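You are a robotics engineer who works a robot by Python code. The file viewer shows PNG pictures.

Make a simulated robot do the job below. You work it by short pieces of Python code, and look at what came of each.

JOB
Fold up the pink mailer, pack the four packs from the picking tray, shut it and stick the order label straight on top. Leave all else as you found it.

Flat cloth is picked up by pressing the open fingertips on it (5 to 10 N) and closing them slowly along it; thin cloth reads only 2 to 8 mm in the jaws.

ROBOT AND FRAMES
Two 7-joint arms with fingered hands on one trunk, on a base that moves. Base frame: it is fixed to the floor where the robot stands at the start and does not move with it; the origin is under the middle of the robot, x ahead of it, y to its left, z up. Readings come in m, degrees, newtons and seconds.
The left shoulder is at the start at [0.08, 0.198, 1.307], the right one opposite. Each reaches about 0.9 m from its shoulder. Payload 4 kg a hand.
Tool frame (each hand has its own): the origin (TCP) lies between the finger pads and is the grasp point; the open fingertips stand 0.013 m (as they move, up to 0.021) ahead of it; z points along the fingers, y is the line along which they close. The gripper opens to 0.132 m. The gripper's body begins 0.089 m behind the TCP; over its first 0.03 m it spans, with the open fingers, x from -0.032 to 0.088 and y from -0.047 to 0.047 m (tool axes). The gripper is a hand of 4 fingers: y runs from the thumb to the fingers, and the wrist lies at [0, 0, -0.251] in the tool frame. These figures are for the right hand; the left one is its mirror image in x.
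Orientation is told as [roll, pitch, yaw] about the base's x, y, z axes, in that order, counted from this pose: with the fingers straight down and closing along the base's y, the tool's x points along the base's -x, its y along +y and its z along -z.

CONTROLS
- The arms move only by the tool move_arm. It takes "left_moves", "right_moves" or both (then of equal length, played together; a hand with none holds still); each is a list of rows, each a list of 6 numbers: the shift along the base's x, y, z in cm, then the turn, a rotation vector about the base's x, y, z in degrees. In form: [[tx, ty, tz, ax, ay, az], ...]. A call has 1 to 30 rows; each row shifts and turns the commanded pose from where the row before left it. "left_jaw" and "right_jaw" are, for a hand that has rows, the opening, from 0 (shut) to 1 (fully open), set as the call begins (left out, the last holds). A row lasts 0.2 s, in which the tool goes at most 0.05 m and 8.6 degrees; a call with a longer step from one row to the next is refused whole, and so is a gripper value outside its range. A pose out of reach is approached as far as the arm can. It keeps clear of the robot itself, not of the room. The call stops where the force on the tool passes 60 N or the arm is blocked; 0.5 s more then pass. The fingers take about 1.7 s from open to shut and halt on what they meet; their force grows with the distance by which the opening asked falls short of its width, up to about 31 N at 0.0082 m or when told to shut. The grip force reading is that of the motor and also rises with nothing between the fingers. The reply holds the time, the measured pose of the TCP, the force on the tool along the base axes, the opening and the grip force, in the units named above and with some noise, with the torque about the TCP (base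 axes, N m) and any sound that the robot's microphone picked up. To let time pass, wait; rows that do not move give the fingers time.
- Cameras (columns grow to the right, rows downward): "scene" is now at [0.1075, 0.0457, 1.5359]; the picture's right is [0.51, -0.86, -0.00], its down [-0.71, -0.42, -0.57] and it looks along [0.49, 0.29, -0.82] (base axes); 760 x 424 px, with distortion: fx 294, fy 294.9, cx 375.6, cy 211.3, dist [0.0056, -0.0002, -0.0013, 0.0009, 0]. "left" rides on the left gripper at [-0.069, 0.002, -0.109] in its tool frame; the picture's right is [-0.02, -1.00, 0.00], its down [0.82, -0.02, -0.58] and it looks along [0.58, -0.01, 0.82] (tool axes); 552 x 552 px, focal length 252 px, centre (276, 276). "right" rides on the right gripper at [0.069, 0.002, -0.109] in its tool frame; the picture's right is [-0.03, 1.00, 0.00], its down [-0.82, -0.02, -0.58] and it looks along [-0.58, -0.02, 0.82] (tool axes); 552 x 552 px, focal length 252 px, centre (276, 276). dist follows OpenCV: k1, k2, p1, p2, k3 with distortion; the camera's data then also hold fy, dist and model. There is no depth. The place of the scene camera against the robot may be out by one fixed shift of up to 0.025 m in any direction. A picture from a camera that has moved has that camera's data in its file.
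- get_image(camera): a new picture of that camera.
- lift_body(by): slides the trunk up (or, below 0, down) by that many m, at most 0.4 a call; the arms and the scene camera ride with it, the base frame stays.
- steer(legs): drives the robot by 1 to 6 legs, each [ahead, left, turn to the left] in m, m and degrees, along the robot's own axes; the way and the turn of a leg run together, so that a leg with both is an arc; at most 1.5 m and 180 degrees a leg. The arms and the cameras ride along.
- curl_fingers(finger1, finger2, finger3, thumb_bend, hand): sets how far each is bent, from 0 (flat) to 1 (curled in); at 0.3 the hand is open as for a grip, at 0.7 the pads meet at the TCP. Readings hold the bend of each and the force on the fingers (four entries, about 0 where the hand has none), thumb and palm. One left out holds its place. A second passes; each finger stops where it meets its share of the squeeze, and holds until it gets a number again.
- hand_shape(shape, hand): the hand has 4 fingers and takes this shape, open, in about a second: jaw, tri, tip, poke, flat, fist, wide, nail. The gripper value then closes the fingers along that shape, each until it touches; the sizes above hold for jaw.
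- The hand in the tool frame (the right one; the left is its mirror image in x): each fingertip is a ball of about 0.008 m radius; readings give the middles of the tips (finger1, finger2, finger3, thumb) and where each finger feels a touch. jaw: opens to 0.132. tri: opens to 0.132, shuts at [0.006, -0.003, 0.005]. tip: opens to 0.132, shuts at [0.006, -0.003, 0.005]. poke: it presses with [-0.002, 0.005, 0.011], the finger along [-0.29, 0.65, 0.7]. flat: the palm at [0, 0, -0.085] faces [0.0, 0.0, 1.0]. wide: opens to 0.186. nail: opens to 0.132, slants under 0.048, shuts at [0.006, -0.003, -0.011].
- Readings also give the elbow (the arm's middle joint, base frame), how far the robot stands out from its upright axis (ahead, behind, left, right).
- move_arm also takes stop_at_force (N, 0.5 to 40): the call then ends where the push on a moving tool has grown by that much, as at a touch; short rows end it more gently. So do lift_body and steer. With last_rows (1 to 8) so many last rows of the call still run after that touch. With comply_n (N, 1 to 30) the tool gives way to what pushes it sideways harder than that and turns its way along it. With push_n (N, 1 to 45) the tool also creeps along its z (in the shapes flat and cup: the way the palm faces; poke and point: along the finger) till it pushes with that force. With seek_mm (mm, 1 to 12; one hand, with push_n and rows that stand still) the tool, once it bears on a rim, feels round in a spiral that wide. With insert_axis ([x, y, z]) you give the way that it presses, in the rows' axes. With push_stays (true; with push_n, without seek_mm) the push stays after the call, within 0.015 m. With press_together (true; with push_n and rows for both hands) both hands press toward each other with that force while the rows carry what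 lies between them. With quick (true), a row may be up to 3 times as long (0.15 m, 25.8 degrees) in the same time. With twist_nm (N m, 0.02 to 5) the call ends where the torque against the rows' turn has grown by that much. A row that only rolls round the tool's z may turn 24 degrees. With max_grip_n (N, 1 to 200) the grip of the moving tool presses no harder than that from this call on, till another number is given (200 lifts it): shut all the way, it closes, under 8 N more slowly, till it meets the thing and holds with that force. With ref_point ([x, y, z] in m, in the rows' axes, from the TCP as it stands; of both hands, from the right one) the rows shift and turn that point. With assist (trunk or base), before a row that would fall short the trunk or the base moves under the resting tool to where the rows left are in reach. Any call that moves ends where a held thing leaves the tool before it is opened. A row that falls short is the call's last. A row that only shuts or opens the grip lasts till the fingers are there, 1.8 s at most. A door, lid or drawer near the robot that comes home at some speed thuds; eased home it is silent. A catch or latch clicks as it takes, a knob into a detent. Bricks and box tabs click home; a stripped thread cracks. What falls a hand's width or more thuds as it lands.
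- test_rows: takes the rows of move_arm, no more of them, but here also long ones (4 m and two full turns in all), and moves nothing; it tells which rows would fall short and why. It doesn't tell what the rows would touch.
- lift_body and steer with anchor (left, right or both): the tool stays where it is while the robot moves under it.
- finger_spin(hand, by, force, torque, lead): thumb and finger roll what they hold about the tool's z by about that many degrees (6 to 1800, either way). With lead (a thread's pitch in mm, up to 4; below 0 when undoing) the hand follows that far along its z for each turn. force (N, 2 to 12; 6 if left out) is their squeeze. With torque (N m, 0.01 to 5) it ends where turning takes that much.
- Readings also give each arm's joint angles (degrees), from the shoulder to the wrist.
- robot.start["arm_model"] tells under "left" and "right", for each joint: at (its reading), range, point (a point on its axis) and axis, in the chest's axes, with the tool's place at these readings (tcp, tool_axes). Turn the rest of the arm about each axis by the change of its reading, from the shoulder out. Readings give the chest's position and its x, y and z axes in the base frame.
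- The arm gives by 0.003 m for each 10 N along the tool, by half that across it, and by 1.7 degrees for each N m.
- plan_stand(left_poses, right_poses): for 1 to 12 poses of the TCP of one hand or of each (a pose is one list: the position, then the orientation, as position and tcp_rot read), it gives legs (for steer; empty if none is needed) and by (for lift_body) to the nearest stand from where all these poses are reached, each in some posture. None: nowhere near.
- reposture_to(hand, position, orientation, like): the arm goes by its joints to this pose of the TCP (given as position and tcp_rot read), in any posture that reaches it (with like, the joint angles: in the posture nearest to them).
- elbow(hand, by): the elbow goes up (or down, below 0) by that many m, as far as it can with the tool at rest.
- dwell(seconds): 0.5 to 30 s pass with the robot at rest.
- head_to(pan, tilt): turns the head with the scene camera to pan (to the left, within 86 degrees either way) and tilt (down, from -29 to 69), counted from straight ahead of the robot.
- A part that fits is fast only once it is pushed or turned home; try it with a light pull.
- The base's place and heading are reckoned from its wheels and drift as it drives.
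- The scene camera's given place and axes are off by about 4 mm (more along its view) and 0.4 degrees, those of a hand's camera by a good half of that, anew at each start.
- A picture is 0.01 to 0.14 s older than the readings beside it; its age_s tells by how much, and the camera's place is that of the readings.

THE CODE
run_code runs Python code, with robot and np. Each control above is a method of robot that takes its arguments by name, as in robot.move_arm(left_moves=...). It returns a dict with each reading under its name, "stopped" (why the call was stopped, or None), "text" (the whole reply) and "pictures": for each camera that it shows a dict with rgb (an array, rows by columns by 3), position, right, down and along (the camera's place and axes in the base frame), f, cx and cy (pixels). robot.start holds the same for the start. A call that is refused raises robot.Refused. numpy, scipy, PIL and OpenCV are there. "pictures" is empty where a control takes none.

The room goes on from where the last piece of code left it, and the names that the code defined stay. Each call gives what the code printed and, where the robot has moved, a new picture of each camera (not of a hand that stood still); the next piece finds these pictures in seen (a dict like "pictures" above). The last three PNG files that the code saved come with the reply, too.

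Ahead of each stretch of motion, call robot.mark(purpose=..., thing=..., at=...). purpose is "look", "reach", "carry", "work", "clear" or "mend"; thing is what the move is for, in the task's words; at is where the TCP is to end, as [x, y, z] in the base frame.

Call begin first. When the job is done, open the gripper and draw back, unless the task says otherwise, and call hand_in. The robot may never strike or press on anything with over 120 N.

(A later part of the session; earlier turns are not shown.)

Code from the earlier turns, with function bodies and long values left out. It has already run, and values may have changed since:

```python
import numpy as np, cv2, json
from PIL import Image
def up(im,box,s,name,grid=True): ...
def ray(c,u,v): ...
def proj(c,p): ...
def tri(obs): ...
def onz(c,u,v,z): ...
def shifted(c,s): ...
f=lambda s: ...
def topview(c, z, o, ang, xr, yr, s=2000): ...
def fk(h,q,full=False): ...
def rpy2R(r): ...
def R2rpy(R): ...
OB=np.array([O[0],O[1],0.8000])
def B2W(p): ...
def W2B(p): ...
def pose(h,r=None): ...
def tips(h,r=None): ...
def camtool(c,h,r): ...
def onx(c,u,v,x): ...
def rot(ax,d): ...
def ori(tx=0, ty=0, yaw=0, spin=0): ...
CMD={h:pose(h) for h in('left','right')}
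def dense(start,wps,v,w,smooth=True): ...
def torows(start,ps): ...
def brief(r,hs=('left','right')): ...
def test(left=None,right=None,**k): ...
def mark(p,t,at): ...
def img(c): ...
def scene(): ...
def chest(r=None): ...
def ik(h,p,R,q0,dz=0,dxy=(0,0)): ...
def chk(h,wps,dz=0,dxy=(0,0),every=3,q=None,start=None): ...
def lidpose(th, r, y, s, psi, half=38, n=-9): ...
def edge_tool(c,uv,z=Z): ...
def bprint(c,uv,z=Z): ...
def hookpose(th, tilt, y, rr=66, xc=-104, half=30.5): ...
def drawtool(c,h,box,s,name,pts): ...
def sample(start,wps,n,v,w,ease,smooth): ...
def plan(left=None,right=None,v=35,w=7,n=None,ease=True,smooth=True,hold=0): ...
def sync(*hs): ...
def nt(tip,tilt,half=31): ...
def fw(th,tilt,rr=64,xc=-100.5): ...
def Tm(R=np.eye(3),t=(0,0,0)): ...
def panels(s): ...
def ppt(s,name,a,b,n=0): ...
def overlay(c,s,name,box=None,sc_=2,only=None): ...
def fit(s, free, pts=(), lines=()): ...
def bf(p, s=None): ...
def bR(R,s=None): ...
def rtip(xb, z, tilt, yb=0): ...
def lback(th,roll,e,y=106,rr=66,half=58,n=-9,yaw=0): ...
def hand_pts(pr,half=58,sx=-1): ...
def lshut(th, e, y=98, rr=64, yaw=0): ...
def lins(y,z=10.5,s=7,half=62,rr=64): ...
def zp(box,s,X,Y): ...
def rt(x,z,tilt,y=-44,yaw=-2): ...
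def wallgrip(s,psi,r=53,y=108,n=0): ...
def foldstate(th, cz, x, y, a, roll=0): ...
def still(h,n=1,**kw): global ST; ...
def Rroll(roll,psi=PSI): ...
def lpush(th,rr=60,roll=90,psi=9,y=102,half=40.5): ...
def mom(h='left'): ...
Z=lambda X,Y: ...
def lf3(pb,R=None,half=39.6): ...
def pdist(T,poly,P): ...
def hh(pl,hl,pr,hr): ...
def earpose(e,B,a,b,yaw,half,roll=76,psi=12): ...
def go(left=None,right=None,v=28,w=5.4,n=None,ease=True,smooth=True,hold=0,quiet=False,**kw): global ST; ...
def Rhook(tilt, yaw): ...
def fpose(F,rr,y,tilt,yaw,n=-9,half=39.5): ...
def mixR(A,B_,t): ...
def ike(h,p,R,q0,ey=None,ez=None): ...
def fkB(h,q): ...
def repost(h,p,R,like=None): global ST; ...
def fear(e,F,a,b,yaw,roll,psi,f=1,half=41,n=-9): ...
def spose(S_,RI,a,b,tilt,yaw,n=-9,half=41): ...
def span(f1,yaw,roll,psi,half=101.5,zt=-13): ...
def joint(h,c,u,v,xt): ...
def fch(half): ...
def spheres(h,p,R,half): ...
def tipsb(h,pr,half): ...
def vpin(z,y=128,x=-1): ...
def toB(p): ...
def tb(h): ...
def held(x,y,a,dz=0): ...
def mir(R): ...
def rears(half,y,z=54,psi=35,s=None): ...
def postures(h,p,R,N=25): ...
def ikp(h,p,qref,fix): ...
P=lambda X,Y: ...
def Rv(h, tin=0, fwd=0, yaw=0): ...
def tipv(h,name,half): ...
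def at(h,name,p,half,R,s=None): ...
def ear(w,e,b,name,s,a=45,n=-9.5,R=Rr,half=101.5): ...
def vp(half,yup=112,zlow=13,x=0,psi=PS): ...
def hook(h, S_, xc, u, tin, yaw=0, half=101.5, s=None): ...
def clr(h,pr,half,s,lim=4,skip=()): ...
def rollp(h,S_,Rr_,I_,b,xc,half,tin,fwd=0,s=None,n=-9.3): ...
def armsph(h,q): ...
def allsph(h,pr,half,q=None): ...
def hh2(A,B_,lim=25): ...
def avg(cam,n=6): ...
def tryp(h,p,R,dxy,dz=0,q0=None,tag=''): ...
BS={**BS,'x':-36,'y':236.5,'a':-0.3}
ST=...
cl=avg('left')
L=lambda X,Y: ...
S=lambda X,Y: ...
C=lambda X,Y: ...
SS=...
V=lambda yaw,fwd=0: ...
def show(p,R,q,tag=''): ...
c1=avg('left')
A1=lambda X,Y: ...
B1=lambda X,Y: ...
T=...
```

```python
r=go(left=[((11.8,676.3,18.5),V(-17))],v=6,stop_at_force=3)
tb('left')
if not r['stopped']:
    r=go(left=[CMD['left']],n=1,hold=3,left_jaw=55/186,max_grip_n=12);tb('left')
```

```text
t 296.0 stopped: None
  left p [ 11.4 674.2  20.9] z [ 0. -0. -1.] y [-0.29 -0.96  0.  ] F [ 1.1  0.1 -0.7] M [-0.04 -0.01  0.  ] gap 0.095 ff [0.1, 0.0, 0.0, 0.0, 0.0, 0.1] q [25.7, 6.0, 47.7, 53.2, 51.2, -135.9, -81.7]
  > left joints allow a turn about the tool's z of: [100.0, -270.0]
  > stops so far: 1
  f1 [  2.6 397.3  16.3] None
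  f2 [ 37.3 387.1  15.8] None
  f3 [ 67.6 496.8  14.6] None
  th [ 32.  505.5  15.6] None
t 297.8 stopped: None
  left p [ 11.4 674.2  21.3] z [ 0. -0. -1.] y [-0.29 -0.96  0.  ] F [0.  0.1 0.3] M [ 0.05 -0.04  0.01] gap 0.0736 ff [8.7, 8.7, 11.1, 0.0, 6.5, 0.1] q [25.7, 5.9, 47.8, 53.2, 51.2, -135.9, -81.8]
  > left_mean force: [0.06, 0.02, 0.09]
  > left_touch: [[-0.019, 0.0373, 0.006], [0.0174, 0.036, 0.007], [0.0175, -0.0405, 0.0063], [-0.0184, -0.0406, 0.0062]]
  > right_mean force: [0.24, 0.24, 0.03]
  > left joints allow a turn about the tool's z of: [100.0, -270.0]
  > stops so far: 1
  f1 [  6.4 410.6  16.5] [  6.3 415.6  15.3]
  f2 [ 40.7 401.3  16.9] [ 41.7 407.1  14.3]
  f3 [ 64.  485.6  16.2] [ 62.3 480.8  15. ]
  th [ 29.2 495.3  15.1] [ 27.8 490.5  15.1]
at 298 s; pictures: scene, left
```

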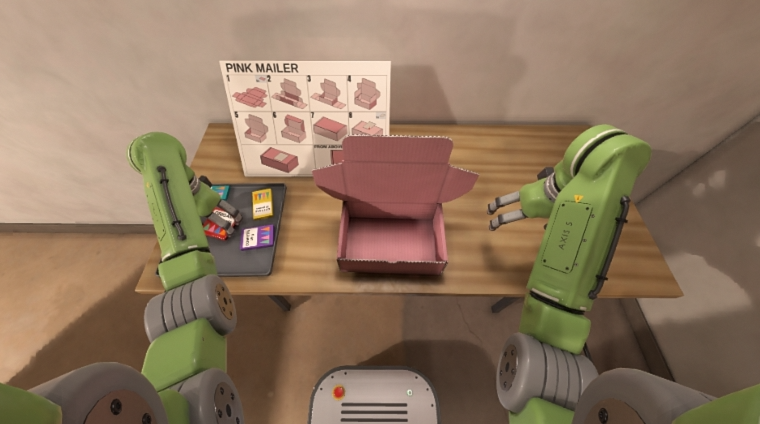

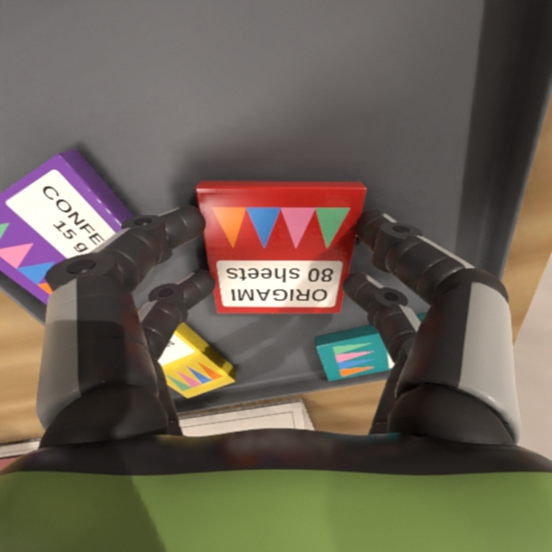

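```python
sync('left');p0,R_=CMD['left']
PL1=bf((6,-36,0))
mark('carry','red pack (origami)',PL1+[0,0,20])
r=go(left=[(p0+[0,-3,22],R_)],v=8)
tb('left')
```

```text
t 299.2 stopped: None
  left p [ 11.9 671.   40.9] z [ 0. -0. -1.] y [-0.29 -0.96  0.  ] F [ 0.3  0.2 -1.2] M [ 0.03  0.01 -0.01] gap 0.0736 ff [8.7, 8.6, 10.9, 0.1, 6.5, 0.1] q [25.3, 5.0, 52.2, 52.0, 54.3, -140.3, -78.3]
  > left_touch: [[-0.0181, 0.038, 0.0065], [0.0177, 0.0361, 0.0066], [0.0175, -0.0412, 0.0069], [-0.0177, -0.0408, 0.0061]]
  > left joints allow a turn about the tool's z of: [110.0, -260.0]
  > stops so far: 1
  f1 [  7.1 407.5  36.1] [  7.6 411.6  34.4]
  f2 [ 41.5 399.   36.1] [ 42.6 403.8  34.3]
  f3 [ 64.7 482.4  35.8] [ 63.2 478.3  34. ]
  th [ 29.9 492.2  34.7] [ 29.2 487.4  34.8]
at 299 s; pictures: scene, left
```

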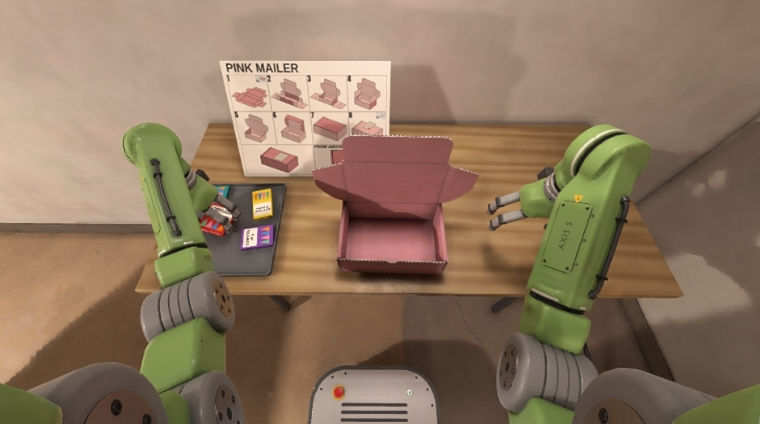

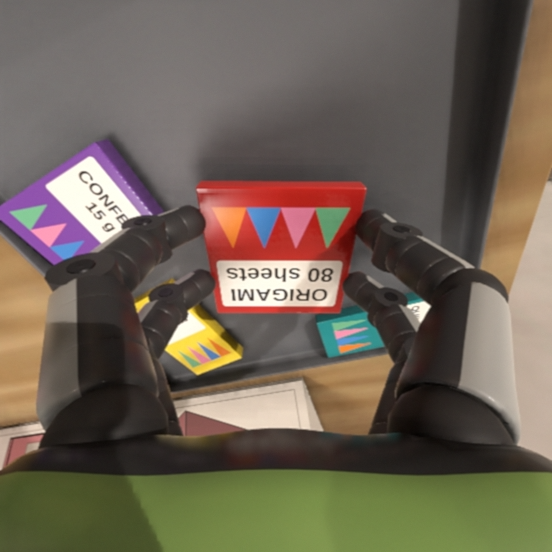

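```python
Rb=V(BS['a'])
wp=[((0,600,105),V(-13)),(bf((0,170,125)),V(-6)),(bf((4,10,120)),Rb),(bf((6,-34,80)),Rb),(bf((6,-36,27)),Rb)]
def sweep(h,wps,half,s,lim=4,skip=(),start=None,n=40):
    out={}
    for p,R in sample(start or CMD[h],wps,n,28,5.4,False,True):
        for k,v in clr(h,(p,R),half,s,lim,skip).items(): out[k]=min(out.get(k,99),v)
    return out
print(sweep('left',wp,46,SS,12))
t=test(left=wp,v=36)
```

```text
{'wrist|Tk+': 8}
18 rows: every row is in reach
left fingertips at the last pose, as now bent (base frame): [[0.371, 0.512, 0.82], [0.405, 0.524, 0.82], [0.379, 0.607, 0.82], [0.344, 0.596, 0.819]]
at 299 s; pictures: scene
```

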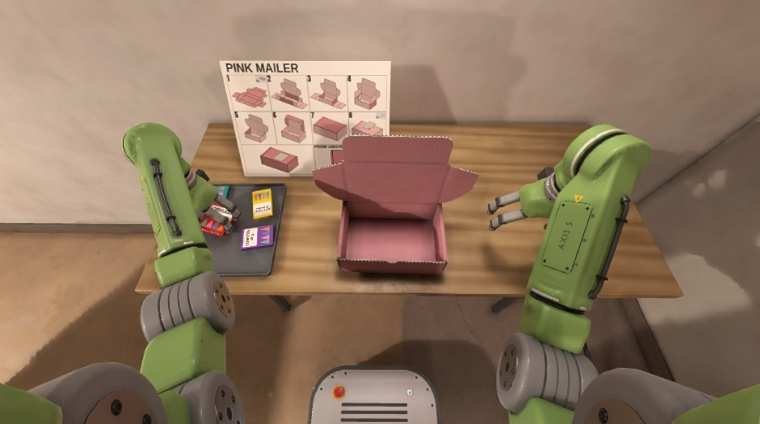

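```python
PL1=bf((-3,-36,0))
mark('carry','red pack (origami)',PL1+[0,0,19])
wp=[((-5,600,105),V(-13)),(bf((-6,170,125)),V(-6)),(bf((-4,10,120)),Rb),(bf((-3,-34,80)),Rb),(bf((-3,-36,27)),Rb)]
r=go(left=wp,v=36)
print(toB(pose('left')[0]).round(1))
if not r['stopped']:
    r=go(left=[(bf((-3,-36,17)),Rb)],v=4,stop_at_force=2.5);tb('left')
```

```text
t 302.3 stopped: stopped in row 14 (left hand): the held thing left the tool; the commanded pose is now the measured one
  left p [-38.9 290.3 121.1] z [-0.    0.01 -1.  ] y [-0.05 -1.   -0.01] F [-0.1  1.3 -0.2] M [0.02 0.03 0.  ] gap 0.0541 ff [0.0, 0.0, 0.0, 0.0, 0.0, 0.0] q [-25.3, -15.0, 89.9, 39.1, 63.0, -152.0, -4.4]
  > left joints allow a turn about the tool's z of: [170.0, -180.0]
  > stops so far: 1
  > stopped in row 14 (left hand): the held thing left the tool; the commanded pose is now the measured one
[ -5.6  61.4 121.1]
at 302 s; pictures: scene, left
```

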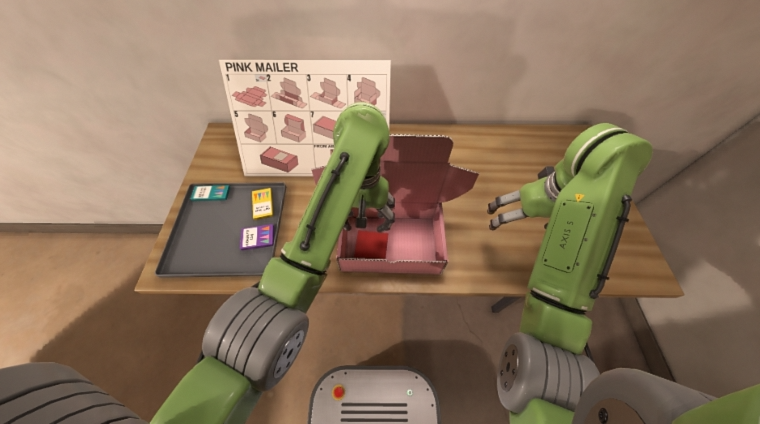

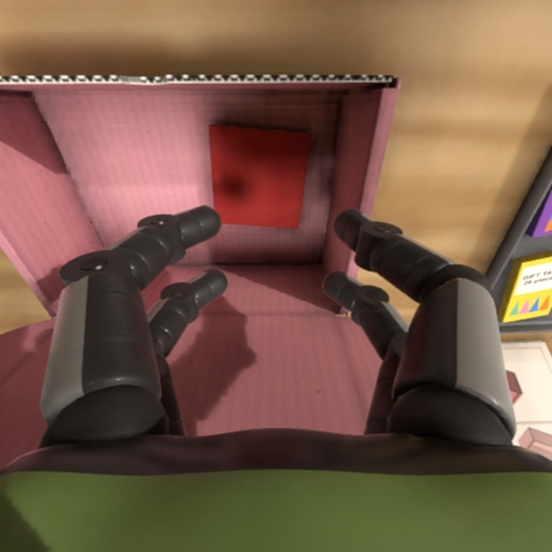

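```python
c2=avg('left');sc=avg('scene')
for uv in((209,124),(310,132),(299,228),(214,223)): print(toB(W2B(onz(c2,*uv,0.8145))).round(1))
overlay(c2,SS,'a.png',(0,40,440,380),2.5)
up(c2['rgb'],(150,60,410,330),4,'b.png')
print(r['text'][-600:])
```

```text
[-59.4  13.   14.5]
[-54.3  87.4  14.5]
[22.9 83.3 14.5]
[17.7  5.8 14.5]
1, -0.0592, 0.0049]]
right_joint angles: [20.1, -30.0, 84.9, 67.8, 126.8, 144.6, 14.2]
right_elbow: [0.1217, 0.3147, 1.0431]
left joints allow a turn about the tool's z of: [170.0, -180.0]
trunk travel left (down, up): [-0.663, 0.177]
robot x, y, heading: [-0.0948, 0.4792, 19.3]
stands out: [0.511, 0.275, 0.288, 0.394]
chest position: [-0.093, 0.4781, 1.2531]
chest axes: [[0.9447, 0.3281, -0.0014], [-0.3281, 0.9447, -0.0003], [0.0012, 0.0008, 1.0]]
head pan, tilt: [0.1, 58.1]
stops so far: 1
stopped in row 14 (left hand): the held thing left the tool; the commanded pose is now the measured one
at 302 s; pictures: a.png, b.png
```

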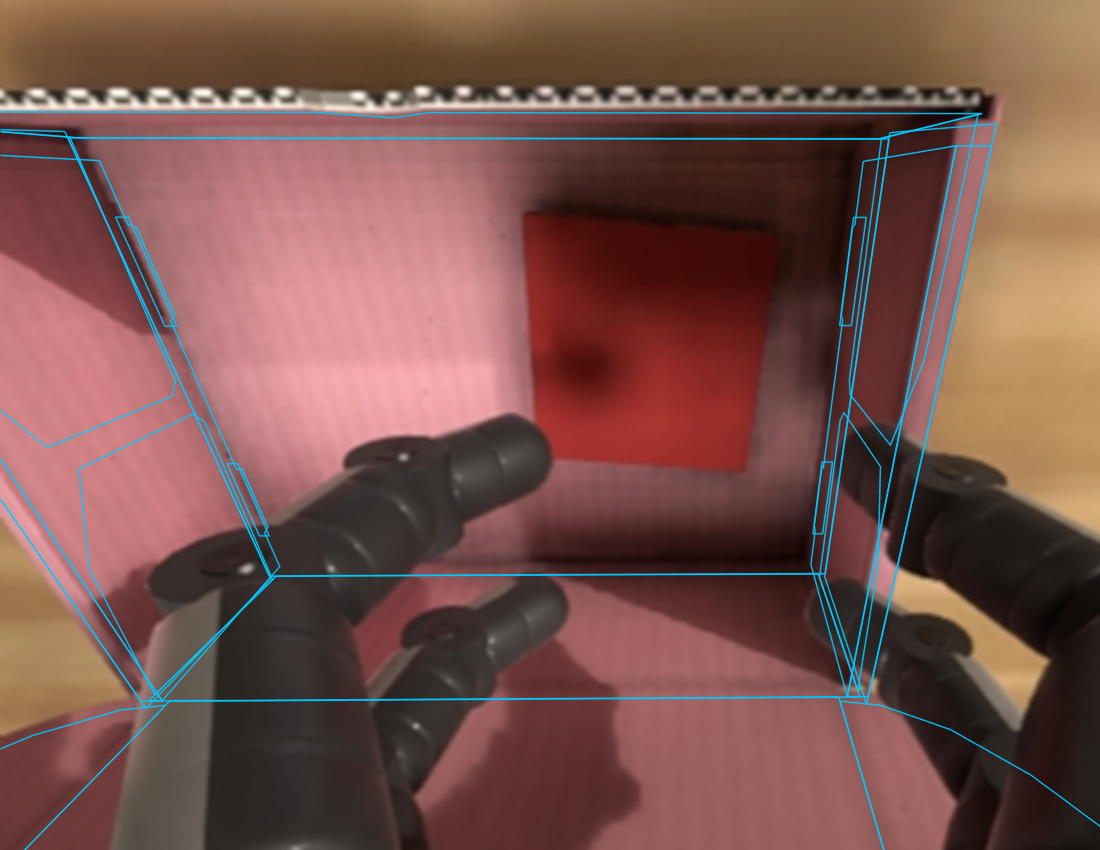

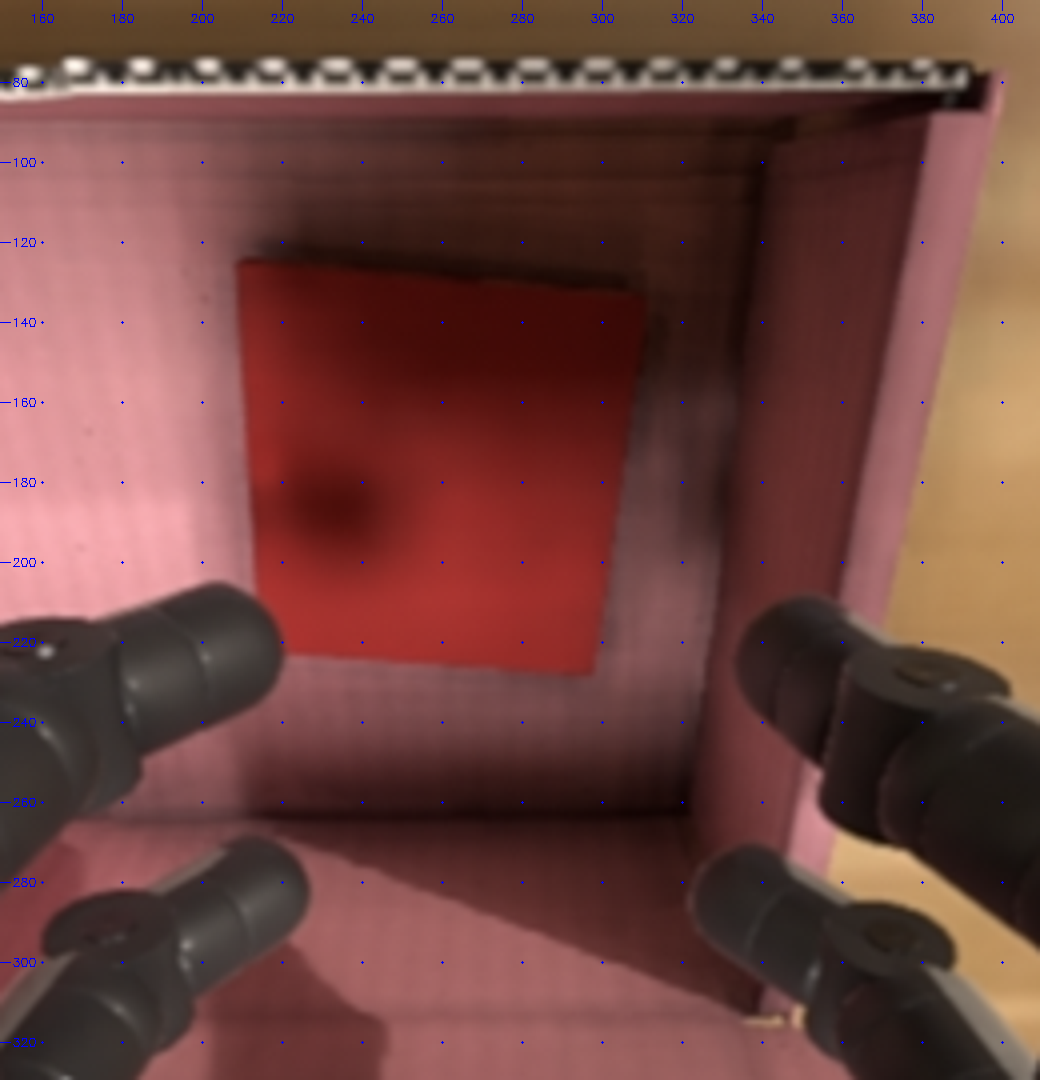

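```python
sync('left')
PY=np.array([81.0,579.3,0]);RY=V(14.3)
mark('reach','yellow pack (gift tags)',PY+[0,0,17.5])
wp=[(bf((-4,190,121)),V(3)),((62,555,90),V(12)),(PY+[0,0,38],RY)]
print(sweep('left',wp,37,SS,10))
r=go(left=wp,v=40,left_jaw=59/186)
c3=avg('left')
Image.fromarray(topview(c3,0.816,OB,19.1,(-0.07,0.16),(0.49,0.68),4500)).save('b.png')
p,R=pose('left');print([(p+R@np.array(t)*1000).round(1).tolist() for t in ST['left_fingertips']])
```

```text
{}
t 304.9 stopped: None
  left p [ 80.5 581.2  37.2] z [-0.01  0.   -1.  ] y [ 0.24 -0.97 -0.  ] F [-0.9  0.  -1. ] M [ 0.04  0.02 -0.02] gap 0.0585 ff [0.0, 0.1, 0.0, 0.0, 0.0, 0.0] q [12.6, 13.6, 54.2, 35.0, 46.4, -129.3, -42.0]
  > left joints allow a turn about the tool's z of: [140.0, -220.0]
  > stops so far: 1
[[72.3, 540.5, 32.1], [106.4, 549.8, 32.4], [88.7, 621.1, 32.1], [53.8, 612.3, 32.5]]
at 305 s; pictures: scene, left, b.png
```

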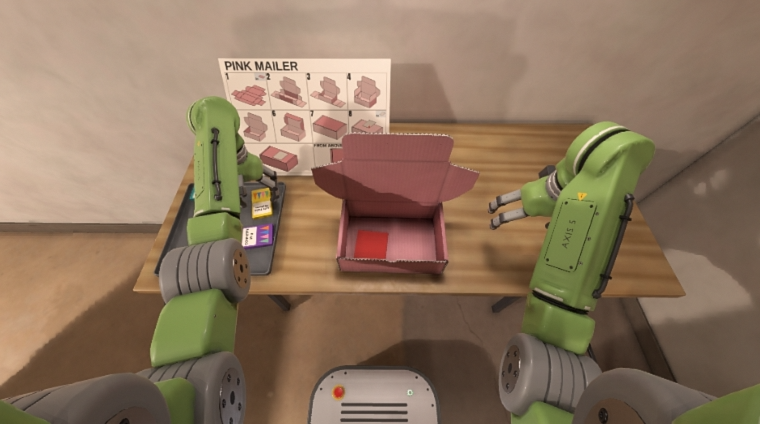

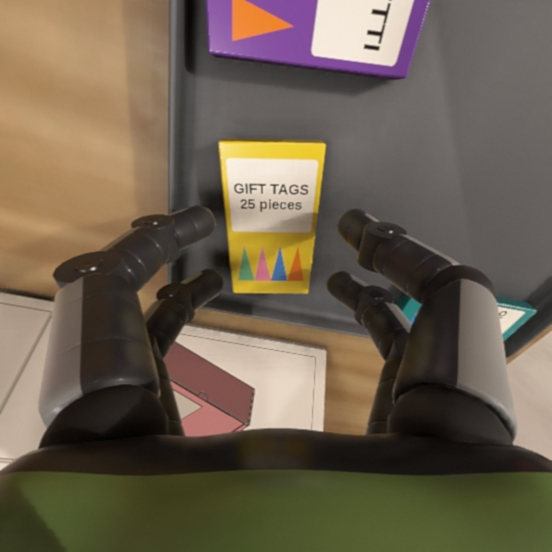

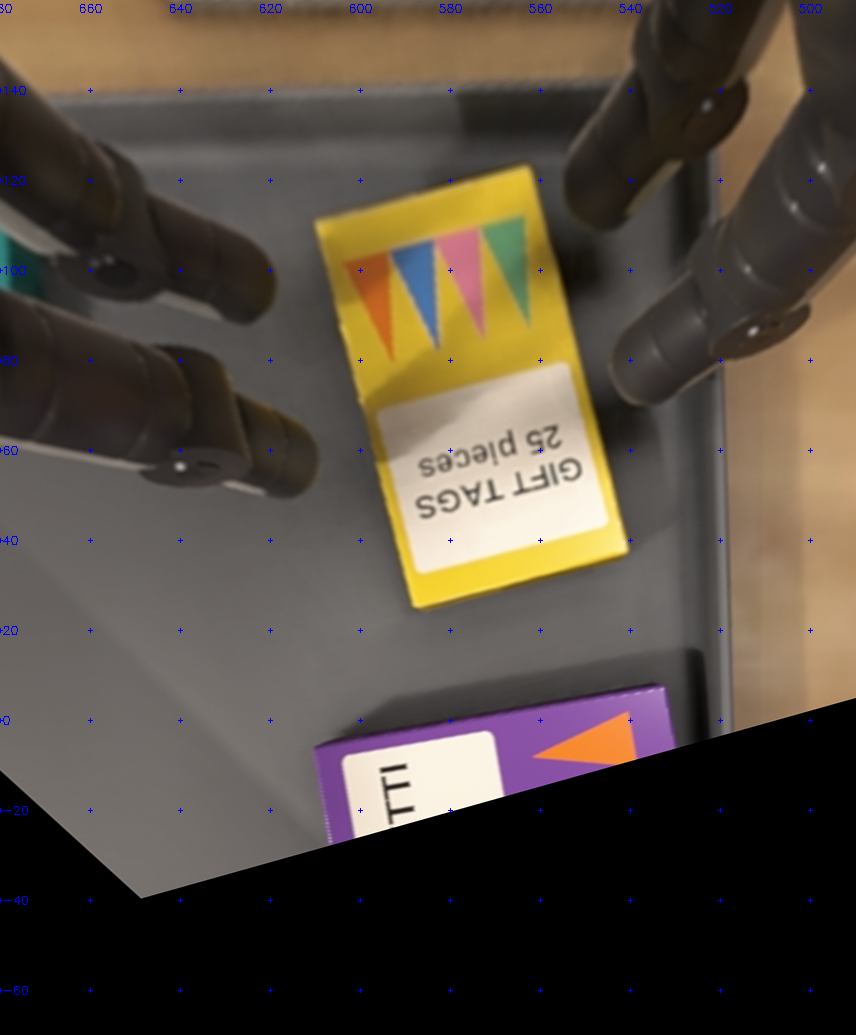

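```python
r=go(left=[((81.8,576.2,29),RY),((81.8,576.2,15),RY)],v=5,stop_at_force=2.5)
p,R=pose('left');print([(p+R@np.array(t)*1000).round(1).tolist() for t in ST['left_fingertips']])
```

```text
t 306.9 stopped: stopped in row 7 (left hand): the force on the tool changed by as much as was asked; the commanded pose now lies on the row's line, as far along as the tool got
  left p [ 82.1 577.2  19.5] z [-0.  0. -1.] y [ 0.24 -0.97 -0.  ] F [0.1 0.8 0.2] M [-0.02 -0.02 -0.01] gap 0.0585 ff [0.2, 0.2, 0.0, 0.1, 0.0, 0.0] q [12.2, 13.6, 51.6, 35.7, 44.3, -125.9, -43.8]
  > left joints allow a turn about the tool's z of: [140.0, -220.0]
  > stops so far: 1
  > stopped in row 7 (left hand): the force on the tool changed by as much as was asked; the commanded pose now lies on the row's line, as far along as the tool got
[[72.8, 536.9, 14.3], [108.0, 545.9, 14.8], [90.3, 617.1, 14.4], [55.4, 608.4, 14.7]]
at 307 s; pictures: scene, left
```

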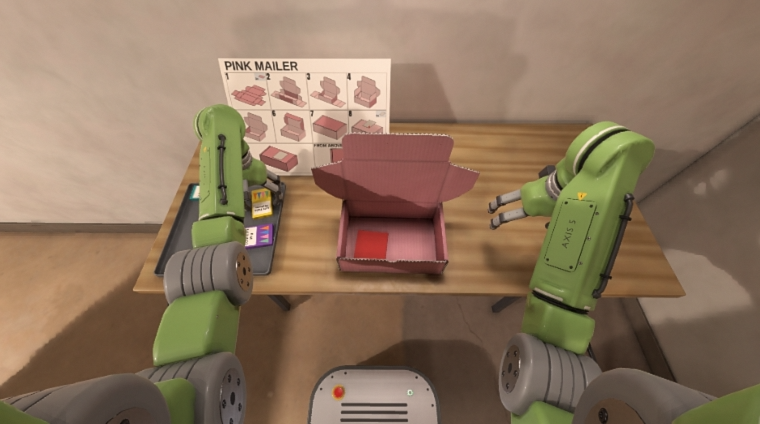

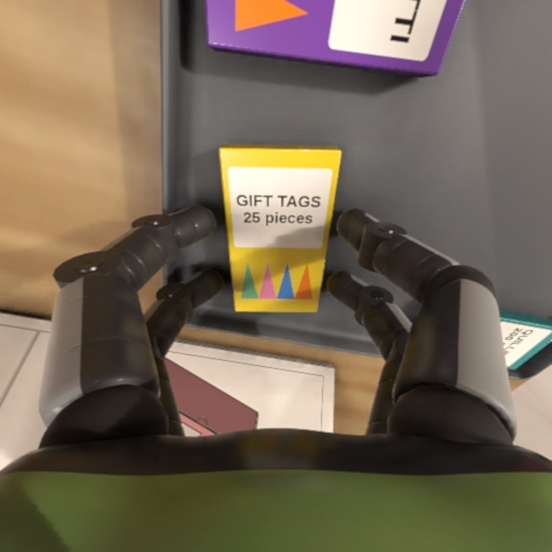

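```python
p0,R_=CMD['left']
r=go(left=[(p0+[0,0,-1.3],R_)],n=1,hold=3,left_jaw=30/186,max_grip_n=10)
p,R=pose('left');print([(p+R@np.array(t)*1000).round(1).tolist() for t in ST['left_fingertips']])
up(img('left')['rgb'],(150,120,410,340),4,'a.png')
```

```text
t 307.7 stopped: None
  left p [ 82.3 576.3  18.4] z [-0.  0. -1.] y [ 0.24 -0.97 -0.  ] F [ 0.8 -0.4  3.2] M [-0.05 -0.02 -0.01] gap 0.0459 ff [8.0, 7.0, 6.8, 0.0, 6.8, 0.0] q [12.2, 13.7, 51.4, 35.6, 44.1, -125.6, -43.9]
  > left_mean force: [-0.14, -0.16, 3.2]
  > left_touch: [[-0.0181, 0.0267, 0.0058], [0.019, 0.0252, 0.0062], [0.0192, -0.0249, 0.0062], [-0.0185, -0.023, 0.005]]
  > right_mean force: [0.1, 0.19, -0.31]
  > left joints allow a turn about the tool's z of: [140.0, -220.0]
  > stops so far: 1
[[72.7, 541.9, 13.3], [107.8, 550.8, 13.5], [92.7, 609.5, 13.0], [57.8, 601.3, 13.8]]
at 308 s; pictures: scene, left, a.png
```

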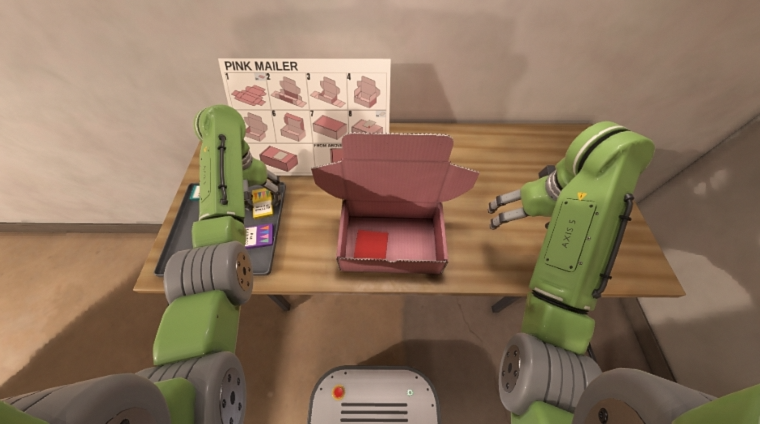

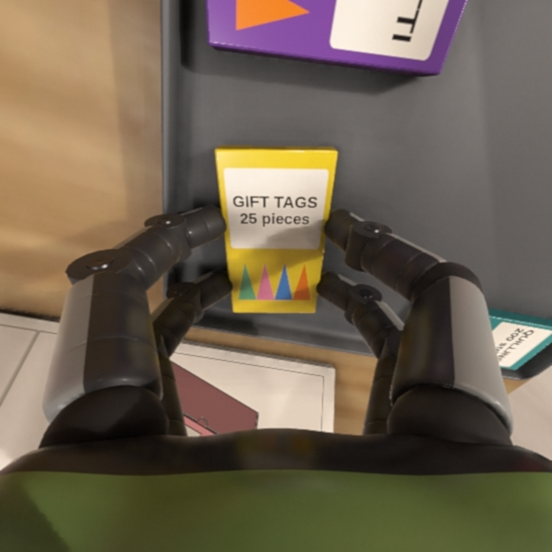

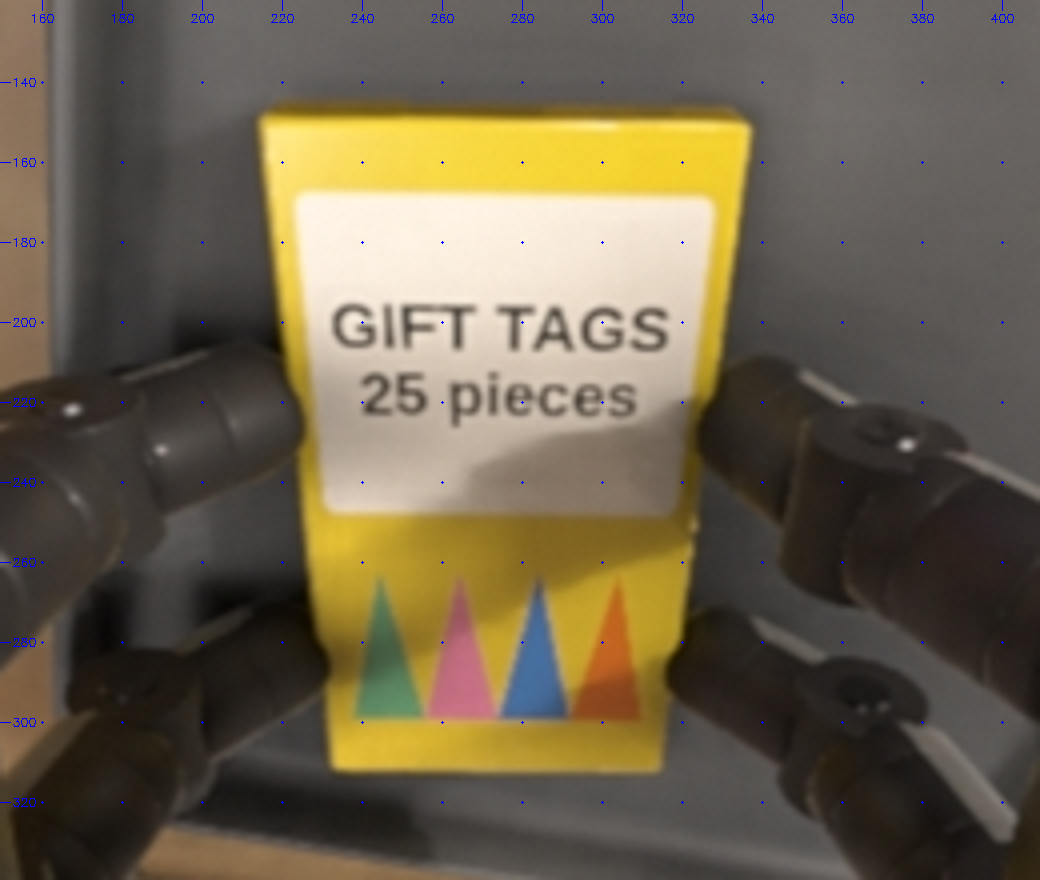

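```python
PL2=bf((2,-48,0))
mark('carry','yellow pack (gift tags)',PL2+[0,0,16])
r=go(left=[((79,575,50),RY)],v=12)
print(ST['left_fingertips']);up(img('left')['rgb'],(150,120,410,340),4,'a.png')
```

```text
t 309.1 stopped: None
  left p [ 78.  575.9  49.4] z [-0.  0. -1.] y [ 0.24 -0.97 -0.  ] F [ 0.1  0.4 -0.1] M [-0.01  0.03  0.  ] gap 0.0456 ff [8.1, 7.7, 7.7, 0.0, 8.1, 0.0] q [12.1, 12.0, 57.7, 34.6, 47.9, -131.6, -40.0]
  > left_touch: [[-0.0183, 0.0263, 0.0051], [0.0189, 0.025, 0.0055], [0.018, -0.0248, 0.0051], [-0.0179, -0.024, 0.0048]]
  > left joints allow a turn about the tool's z of: [150.0, -220.0]
  > stops so far: 1
[[-0.0177, 0.031, 0.0051], [0.0185, 0.0309, 0.0048], [0.0182, -0.0297, 0.0054], [-0.0177, -0.0302, 0.0047]]
at 309 s; pictures: scene, left, a.png
```

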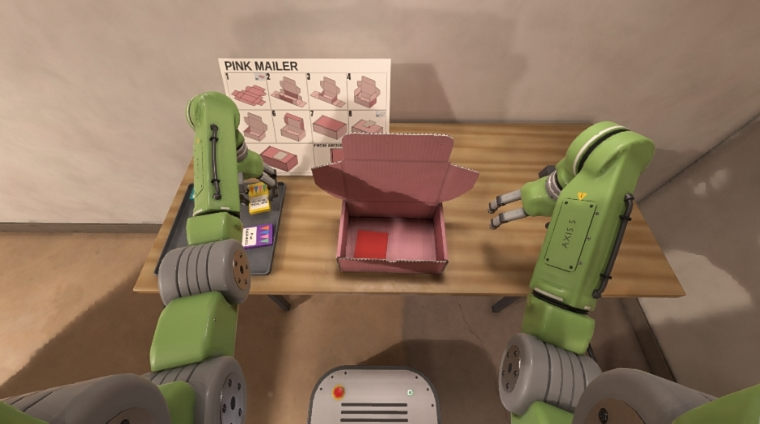

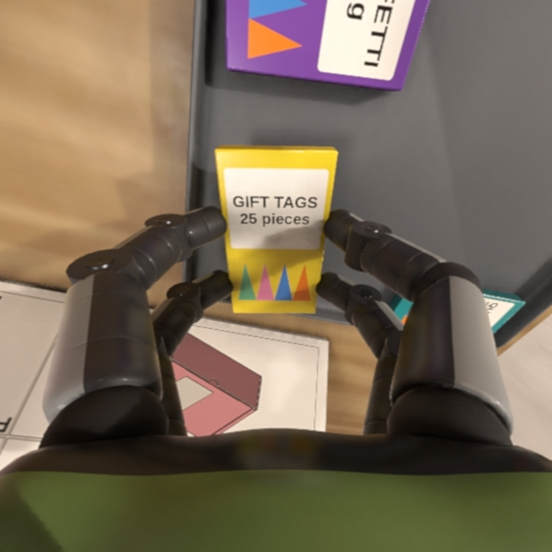

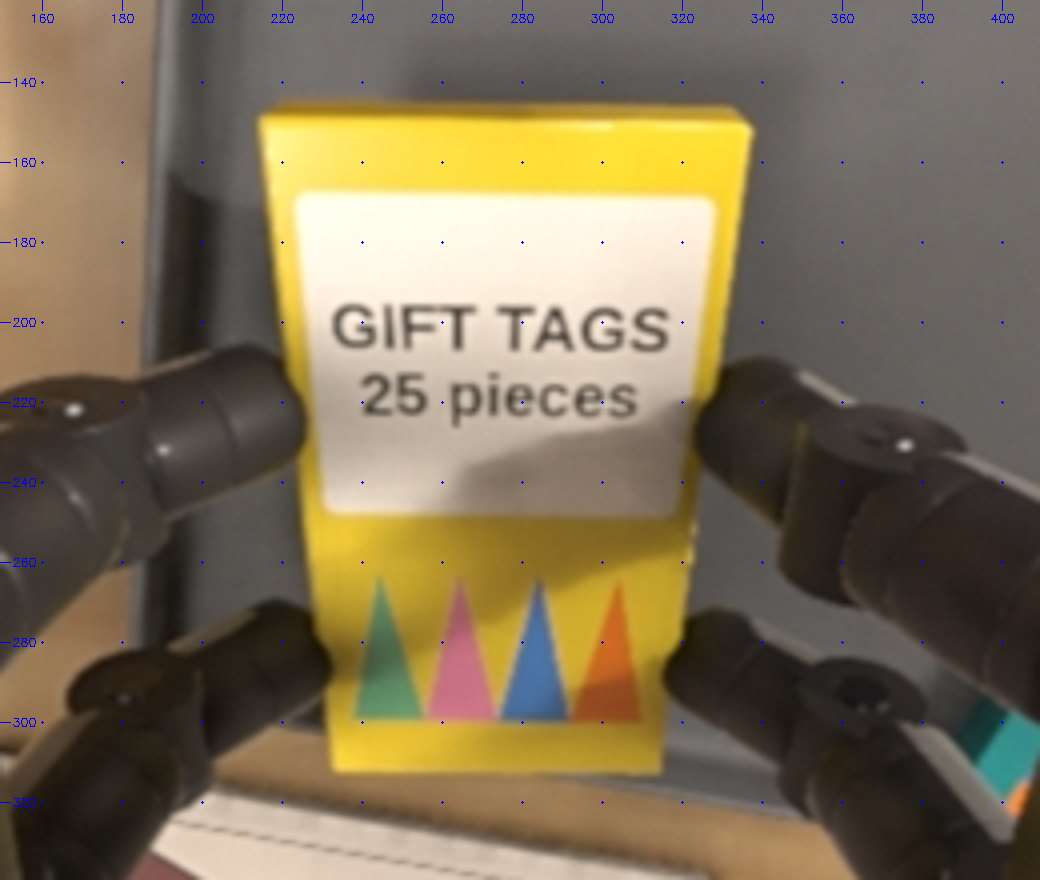

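```python
PL2=bf((-2,-45,0))
mark('carry','yellow pack (gift tags)',PL2+[0,0,16])
wp=[((45,545,103),V(11)),(bf((-2,200,120)),V(4)),(bf((-3,60,120)),Rb),(bf((-2,-32,95)),Rb),(bf((-2,-45,55)),Rb),(bf((-2,-45,23)),Rb)]
print(sweep('left',wp,31,SS,10))
r=go(left=wp,v=32)
print(toB(pose('left')[0]).round(1))
if not r['stopped']:
    r=go(left=[(bf((-2,-45,13)),Rb)],v=4,stop_at_force=2.5);tb('left')
```

```text
{'f1m|RR-': 9, 'f2m|RR-': 9, 'f1m|IR-': 8, 'f2m|IR-': 8, 'f1T|bottom+': 8, 'f2T|bottom+': 8, 'f3T|bottom+': 8, 'thT|bottom+': 8, 'f1m|RR+': 10, 'f2m|RR+': 10, 'f1T|table': 10, 'f2T|table': 10, 'f3T|table': 10, 'thT|table': 10}
t 314.0 stopped: None
  left p [-37.8 184.2  23.5] z [ 0.  0. -1.] y [-0.03 -1.   -0.  ] F [-0.2 -0.7 -0.2] M [ 0.    0.01 -0.03] gap 0.0456 ff [8.1, 7.5, 7.5, 0.1, 8.0, 0.0] q [-36.7, 0.9, 62.5, 40.5, 47.1, -130.5, -7.6]
  > left_touch: [[-0.0187, 0.0263, 0.0054], [0.0179, 0.0247, 0.0054], [0.0181, -0.0249, 0.0048], [-0.0175, -0.0237, 0.0052]]
  > left joints allow a turn about the tool's z of: [180.0, -190.0]
  > stops so far: 1
[ -1.7 -44.6  23.5]
t 315.4 stopped: stopped in row 4 (left hand): the force on the tool changed by as much as was asked; the commanded pose now lies on the row's line, as far along as the tool got
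  left p [-37.  183.7  17.4] z [ 0.  0. -1.] y [-0.03 -1.   -0.  ] F [0.2 0.7 0.1] M [-0.01  0.04 -0.01] gap 0.0457 ff [8.7, 7.7, 7.8, 0.0, 8.5, 0.1] q [-36.7, 1.2, 61.6, 40.4, 46.5, -129.4, -8.3]
  > left_touch: [[-0.018, 0.026, 0.0043], [0.0173, 0.025, 0.0058], [0.0178, -0.0251, 0.0043], [-0.0177, -0.0244, 0.0052]]
  > left joints allow a turn about the tool's z of: [180.0, -190.0]
  > stops so far: 1
  > stopped in row 4 (left hand): the force on the tool changed by as much as was asked; the commanded pose now lies on the row's line, as far along as the tool got
  f1 [-18.7 -76.1  12.2] [-19.  -71.1  13. ]
  f2 [ 17.5 -76.   12.5] [ 16.3 -70.1  11.5]
  f3 [ 17.3 -15.4  12.1] [ 16.9 -20.   13.2]
  th [-18.6 -14.9  12.8] [-18.6 -20.7  12.3]
at 315 s; pictures: scene, left
```

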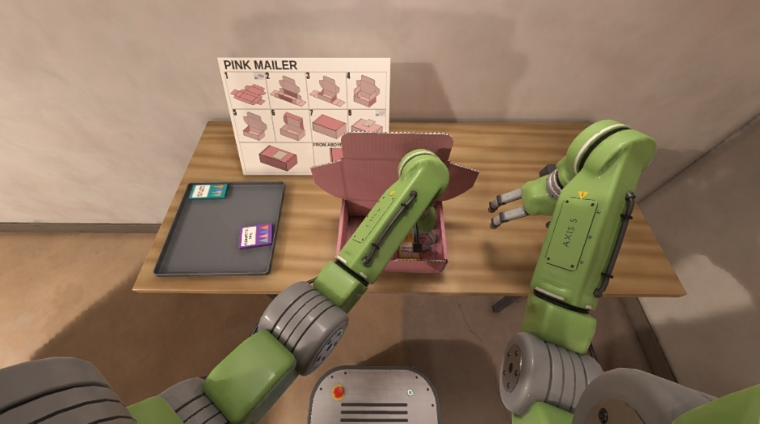

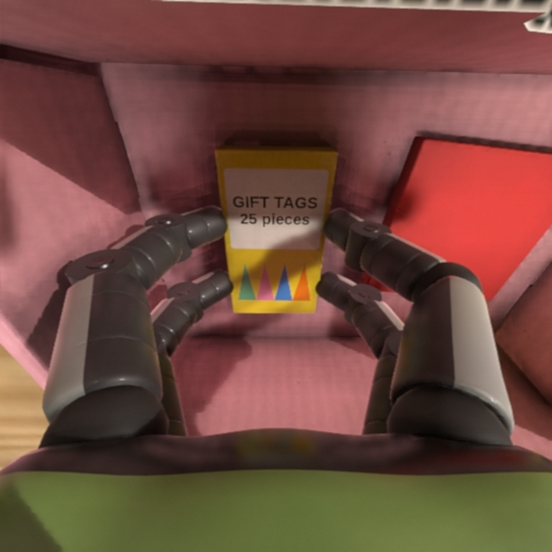

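```python
p0,R_=CMD['left']
mark('clear','yellow pack (gift tags)',bf((-3,-30,95)))
r=go(left=[(p0,R_)],n=1,hold=1,left_jaw=58/186,quiet=True)
PP=np.array([-27,567.5,0]);RP=V(99.5)
wp=[(p0+[0,0,35],R_),(bf((-3,-30,95)),V(2)),(bf((-8,70,118)),V(28)),(bf((-10,200,116)),V(62)),(PP+[0,-25,85],V(92)),(PP+[0,0,38],RP)]
print(sweep('left',wp,37,SS,8))
mark('reach','purple pack (confetti)',PP+[0,0,18.5])
r=go(left=wp,v=38,w=7.5)
c4=avg('left')
Image.fromarray(topview(c4,0.817,OB,19.1,(-0.11,0.16),(0.49,0.82),3200)).save('b.png')
p,R=pose('left');print([(p+R@np.array(t)*1000).round(1).tolist() for t in ST['left_fingertips']])
```

```text
{'f1m|RR-': 6, 'f1m|RR+': 6, 'f2m|RR-': 6, 'f2m|RR+': 6, 'f1m|IR-': 6, 'f2m|IR-': 6}
t 321.8 stopped: None
  left p [-27.8 567.5  38.1] z [ 0.  0. -1.] y [0.99 0.16 0.  ] F [0.5 0.7 0. ] M [-0.02  0.01 -0.02] gap 0.0578 ff [0.0, 0.0, 0.0, 0.0, 0.1, 0.0] q [14.2, -21.5, 81.0, 47.2, 50.6, -135.4, 45.9]
  > left joints allow a turn about the tool's z of: [240.0, -130.0]
  > stops so far: 1
[[11.2, 555.9, 33.4], [4.1, 590.9, 33.4], [-66.6, 579.5, 32.9], [-61.6, 543.5, 32.7]]
at 322 s; pictures: scene, left, b.png
```

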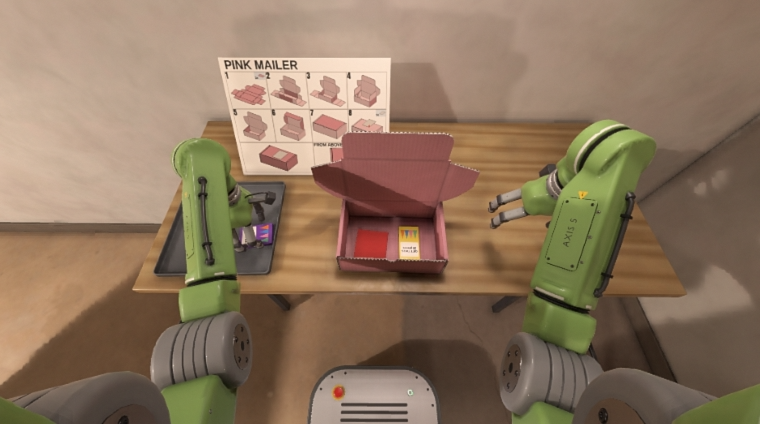

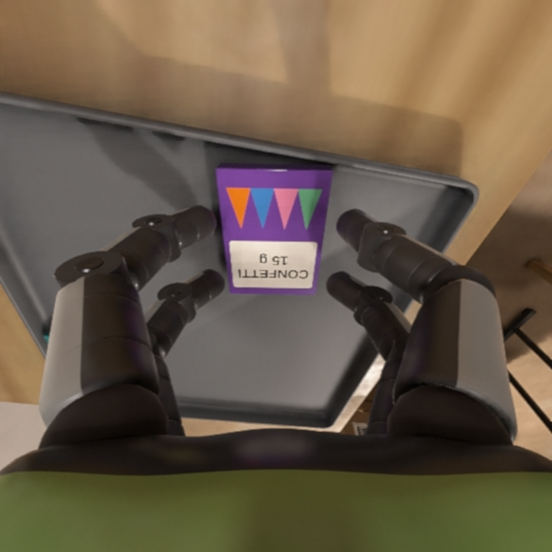

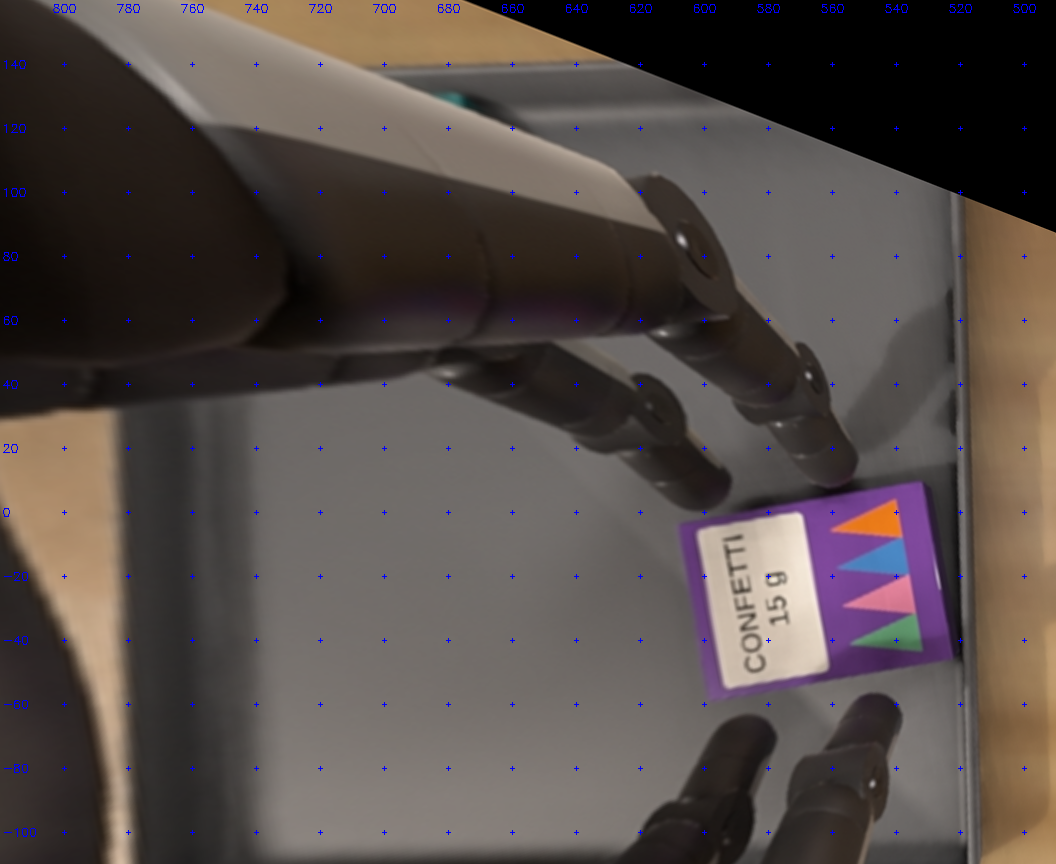

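```python
r=go(left=[((-24.6,565.5,31),RP),((-24.6,565.5,15),RP)],v=4,stop_at_force=2.5,left_jaw=68/186)
p,R=pose('left');print([(p+R@np.array(t)*1000).round(1).tolist() for t in ST['left_fingertips']])
if p[2]<21:
    r=go(left=[(np.r_[CMD['left'][0][:2],max(CMD['left'][0][2]-1.3,17.8)],RP)],n=1,hold=3,left_jaw=37/186,max_grip_n=10)
    print(ST['left_fingertips'])
```

```text
t 323.9 stopped: stopped in row 8 (left hand): the force on the tool changed by as much as was asked; the commanded pose now lies on the row's line, as far along as the tool got
  left p [-26.3 565.8  17.9] z [ 0.  0. -1.] y [0.99 0.16 0.  ] F [ 0.3 -0.4 -0.1] M [ 0.05 -0.01 -0.02] gap 0.0674 ff [0.0, 0.0, 0.1, 0.0, 0.1, 0.0] q [13.9, -20.7, 77.6, 47.7, 48.1, -131.7, 43.7]
  > left joints allow a turn about the tool's z of: [240.0, -130.0]
  > stops so far: 1
  > stopped in row 8 (left hand): the force on the tool changed by as much as was asked; the commanded pose now lies on the row's line, as far along as the tool got
[[17.8, 554.9, 13.3], [12.7, 590.0, 12.7], [-70.7, 576.7, 13.0], [-64.4, 541.2, 12.7]]
t 325.1 stopped: None
  left p [-26.4 565.7  18. ] z [ 0.  0. -1.] y [0.99 0.16 0.  ] F [-0.   0.5  0.1] M [ 0.01 -0.03  0.02] gap 0.0524 ff [8.4, 7.8, 8.2, 0.1, 7.9, 0.0] q [13.9, -20.7, 77.6, 47.7, 48.1, -131.7, 43.7]
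  > left_mean force: [-0.09, -0.27, 0.25]
  > left_touch: [[-0.0179, 0.0287, 0.0054], [0.018, 0.0294, 0.0052], [0.0181, -0.0286, 0.0053], [-0.0185, -0.0285, 0.0042]]
  > right_mean force: [-0.12, 0.07, 0.33]
  > left joints allow a turn about the tool's z of: [240.0, -130.0]
  > stops so far: 1
[[-0.0179, 0.0341, 0.0045], [0.0184, 0.034, 0.0049], [0.0185, -0.0339, 0.0046], [-0.0182, -0.0344, 0.0048]]
at 325 s; pictures: scene, left
```

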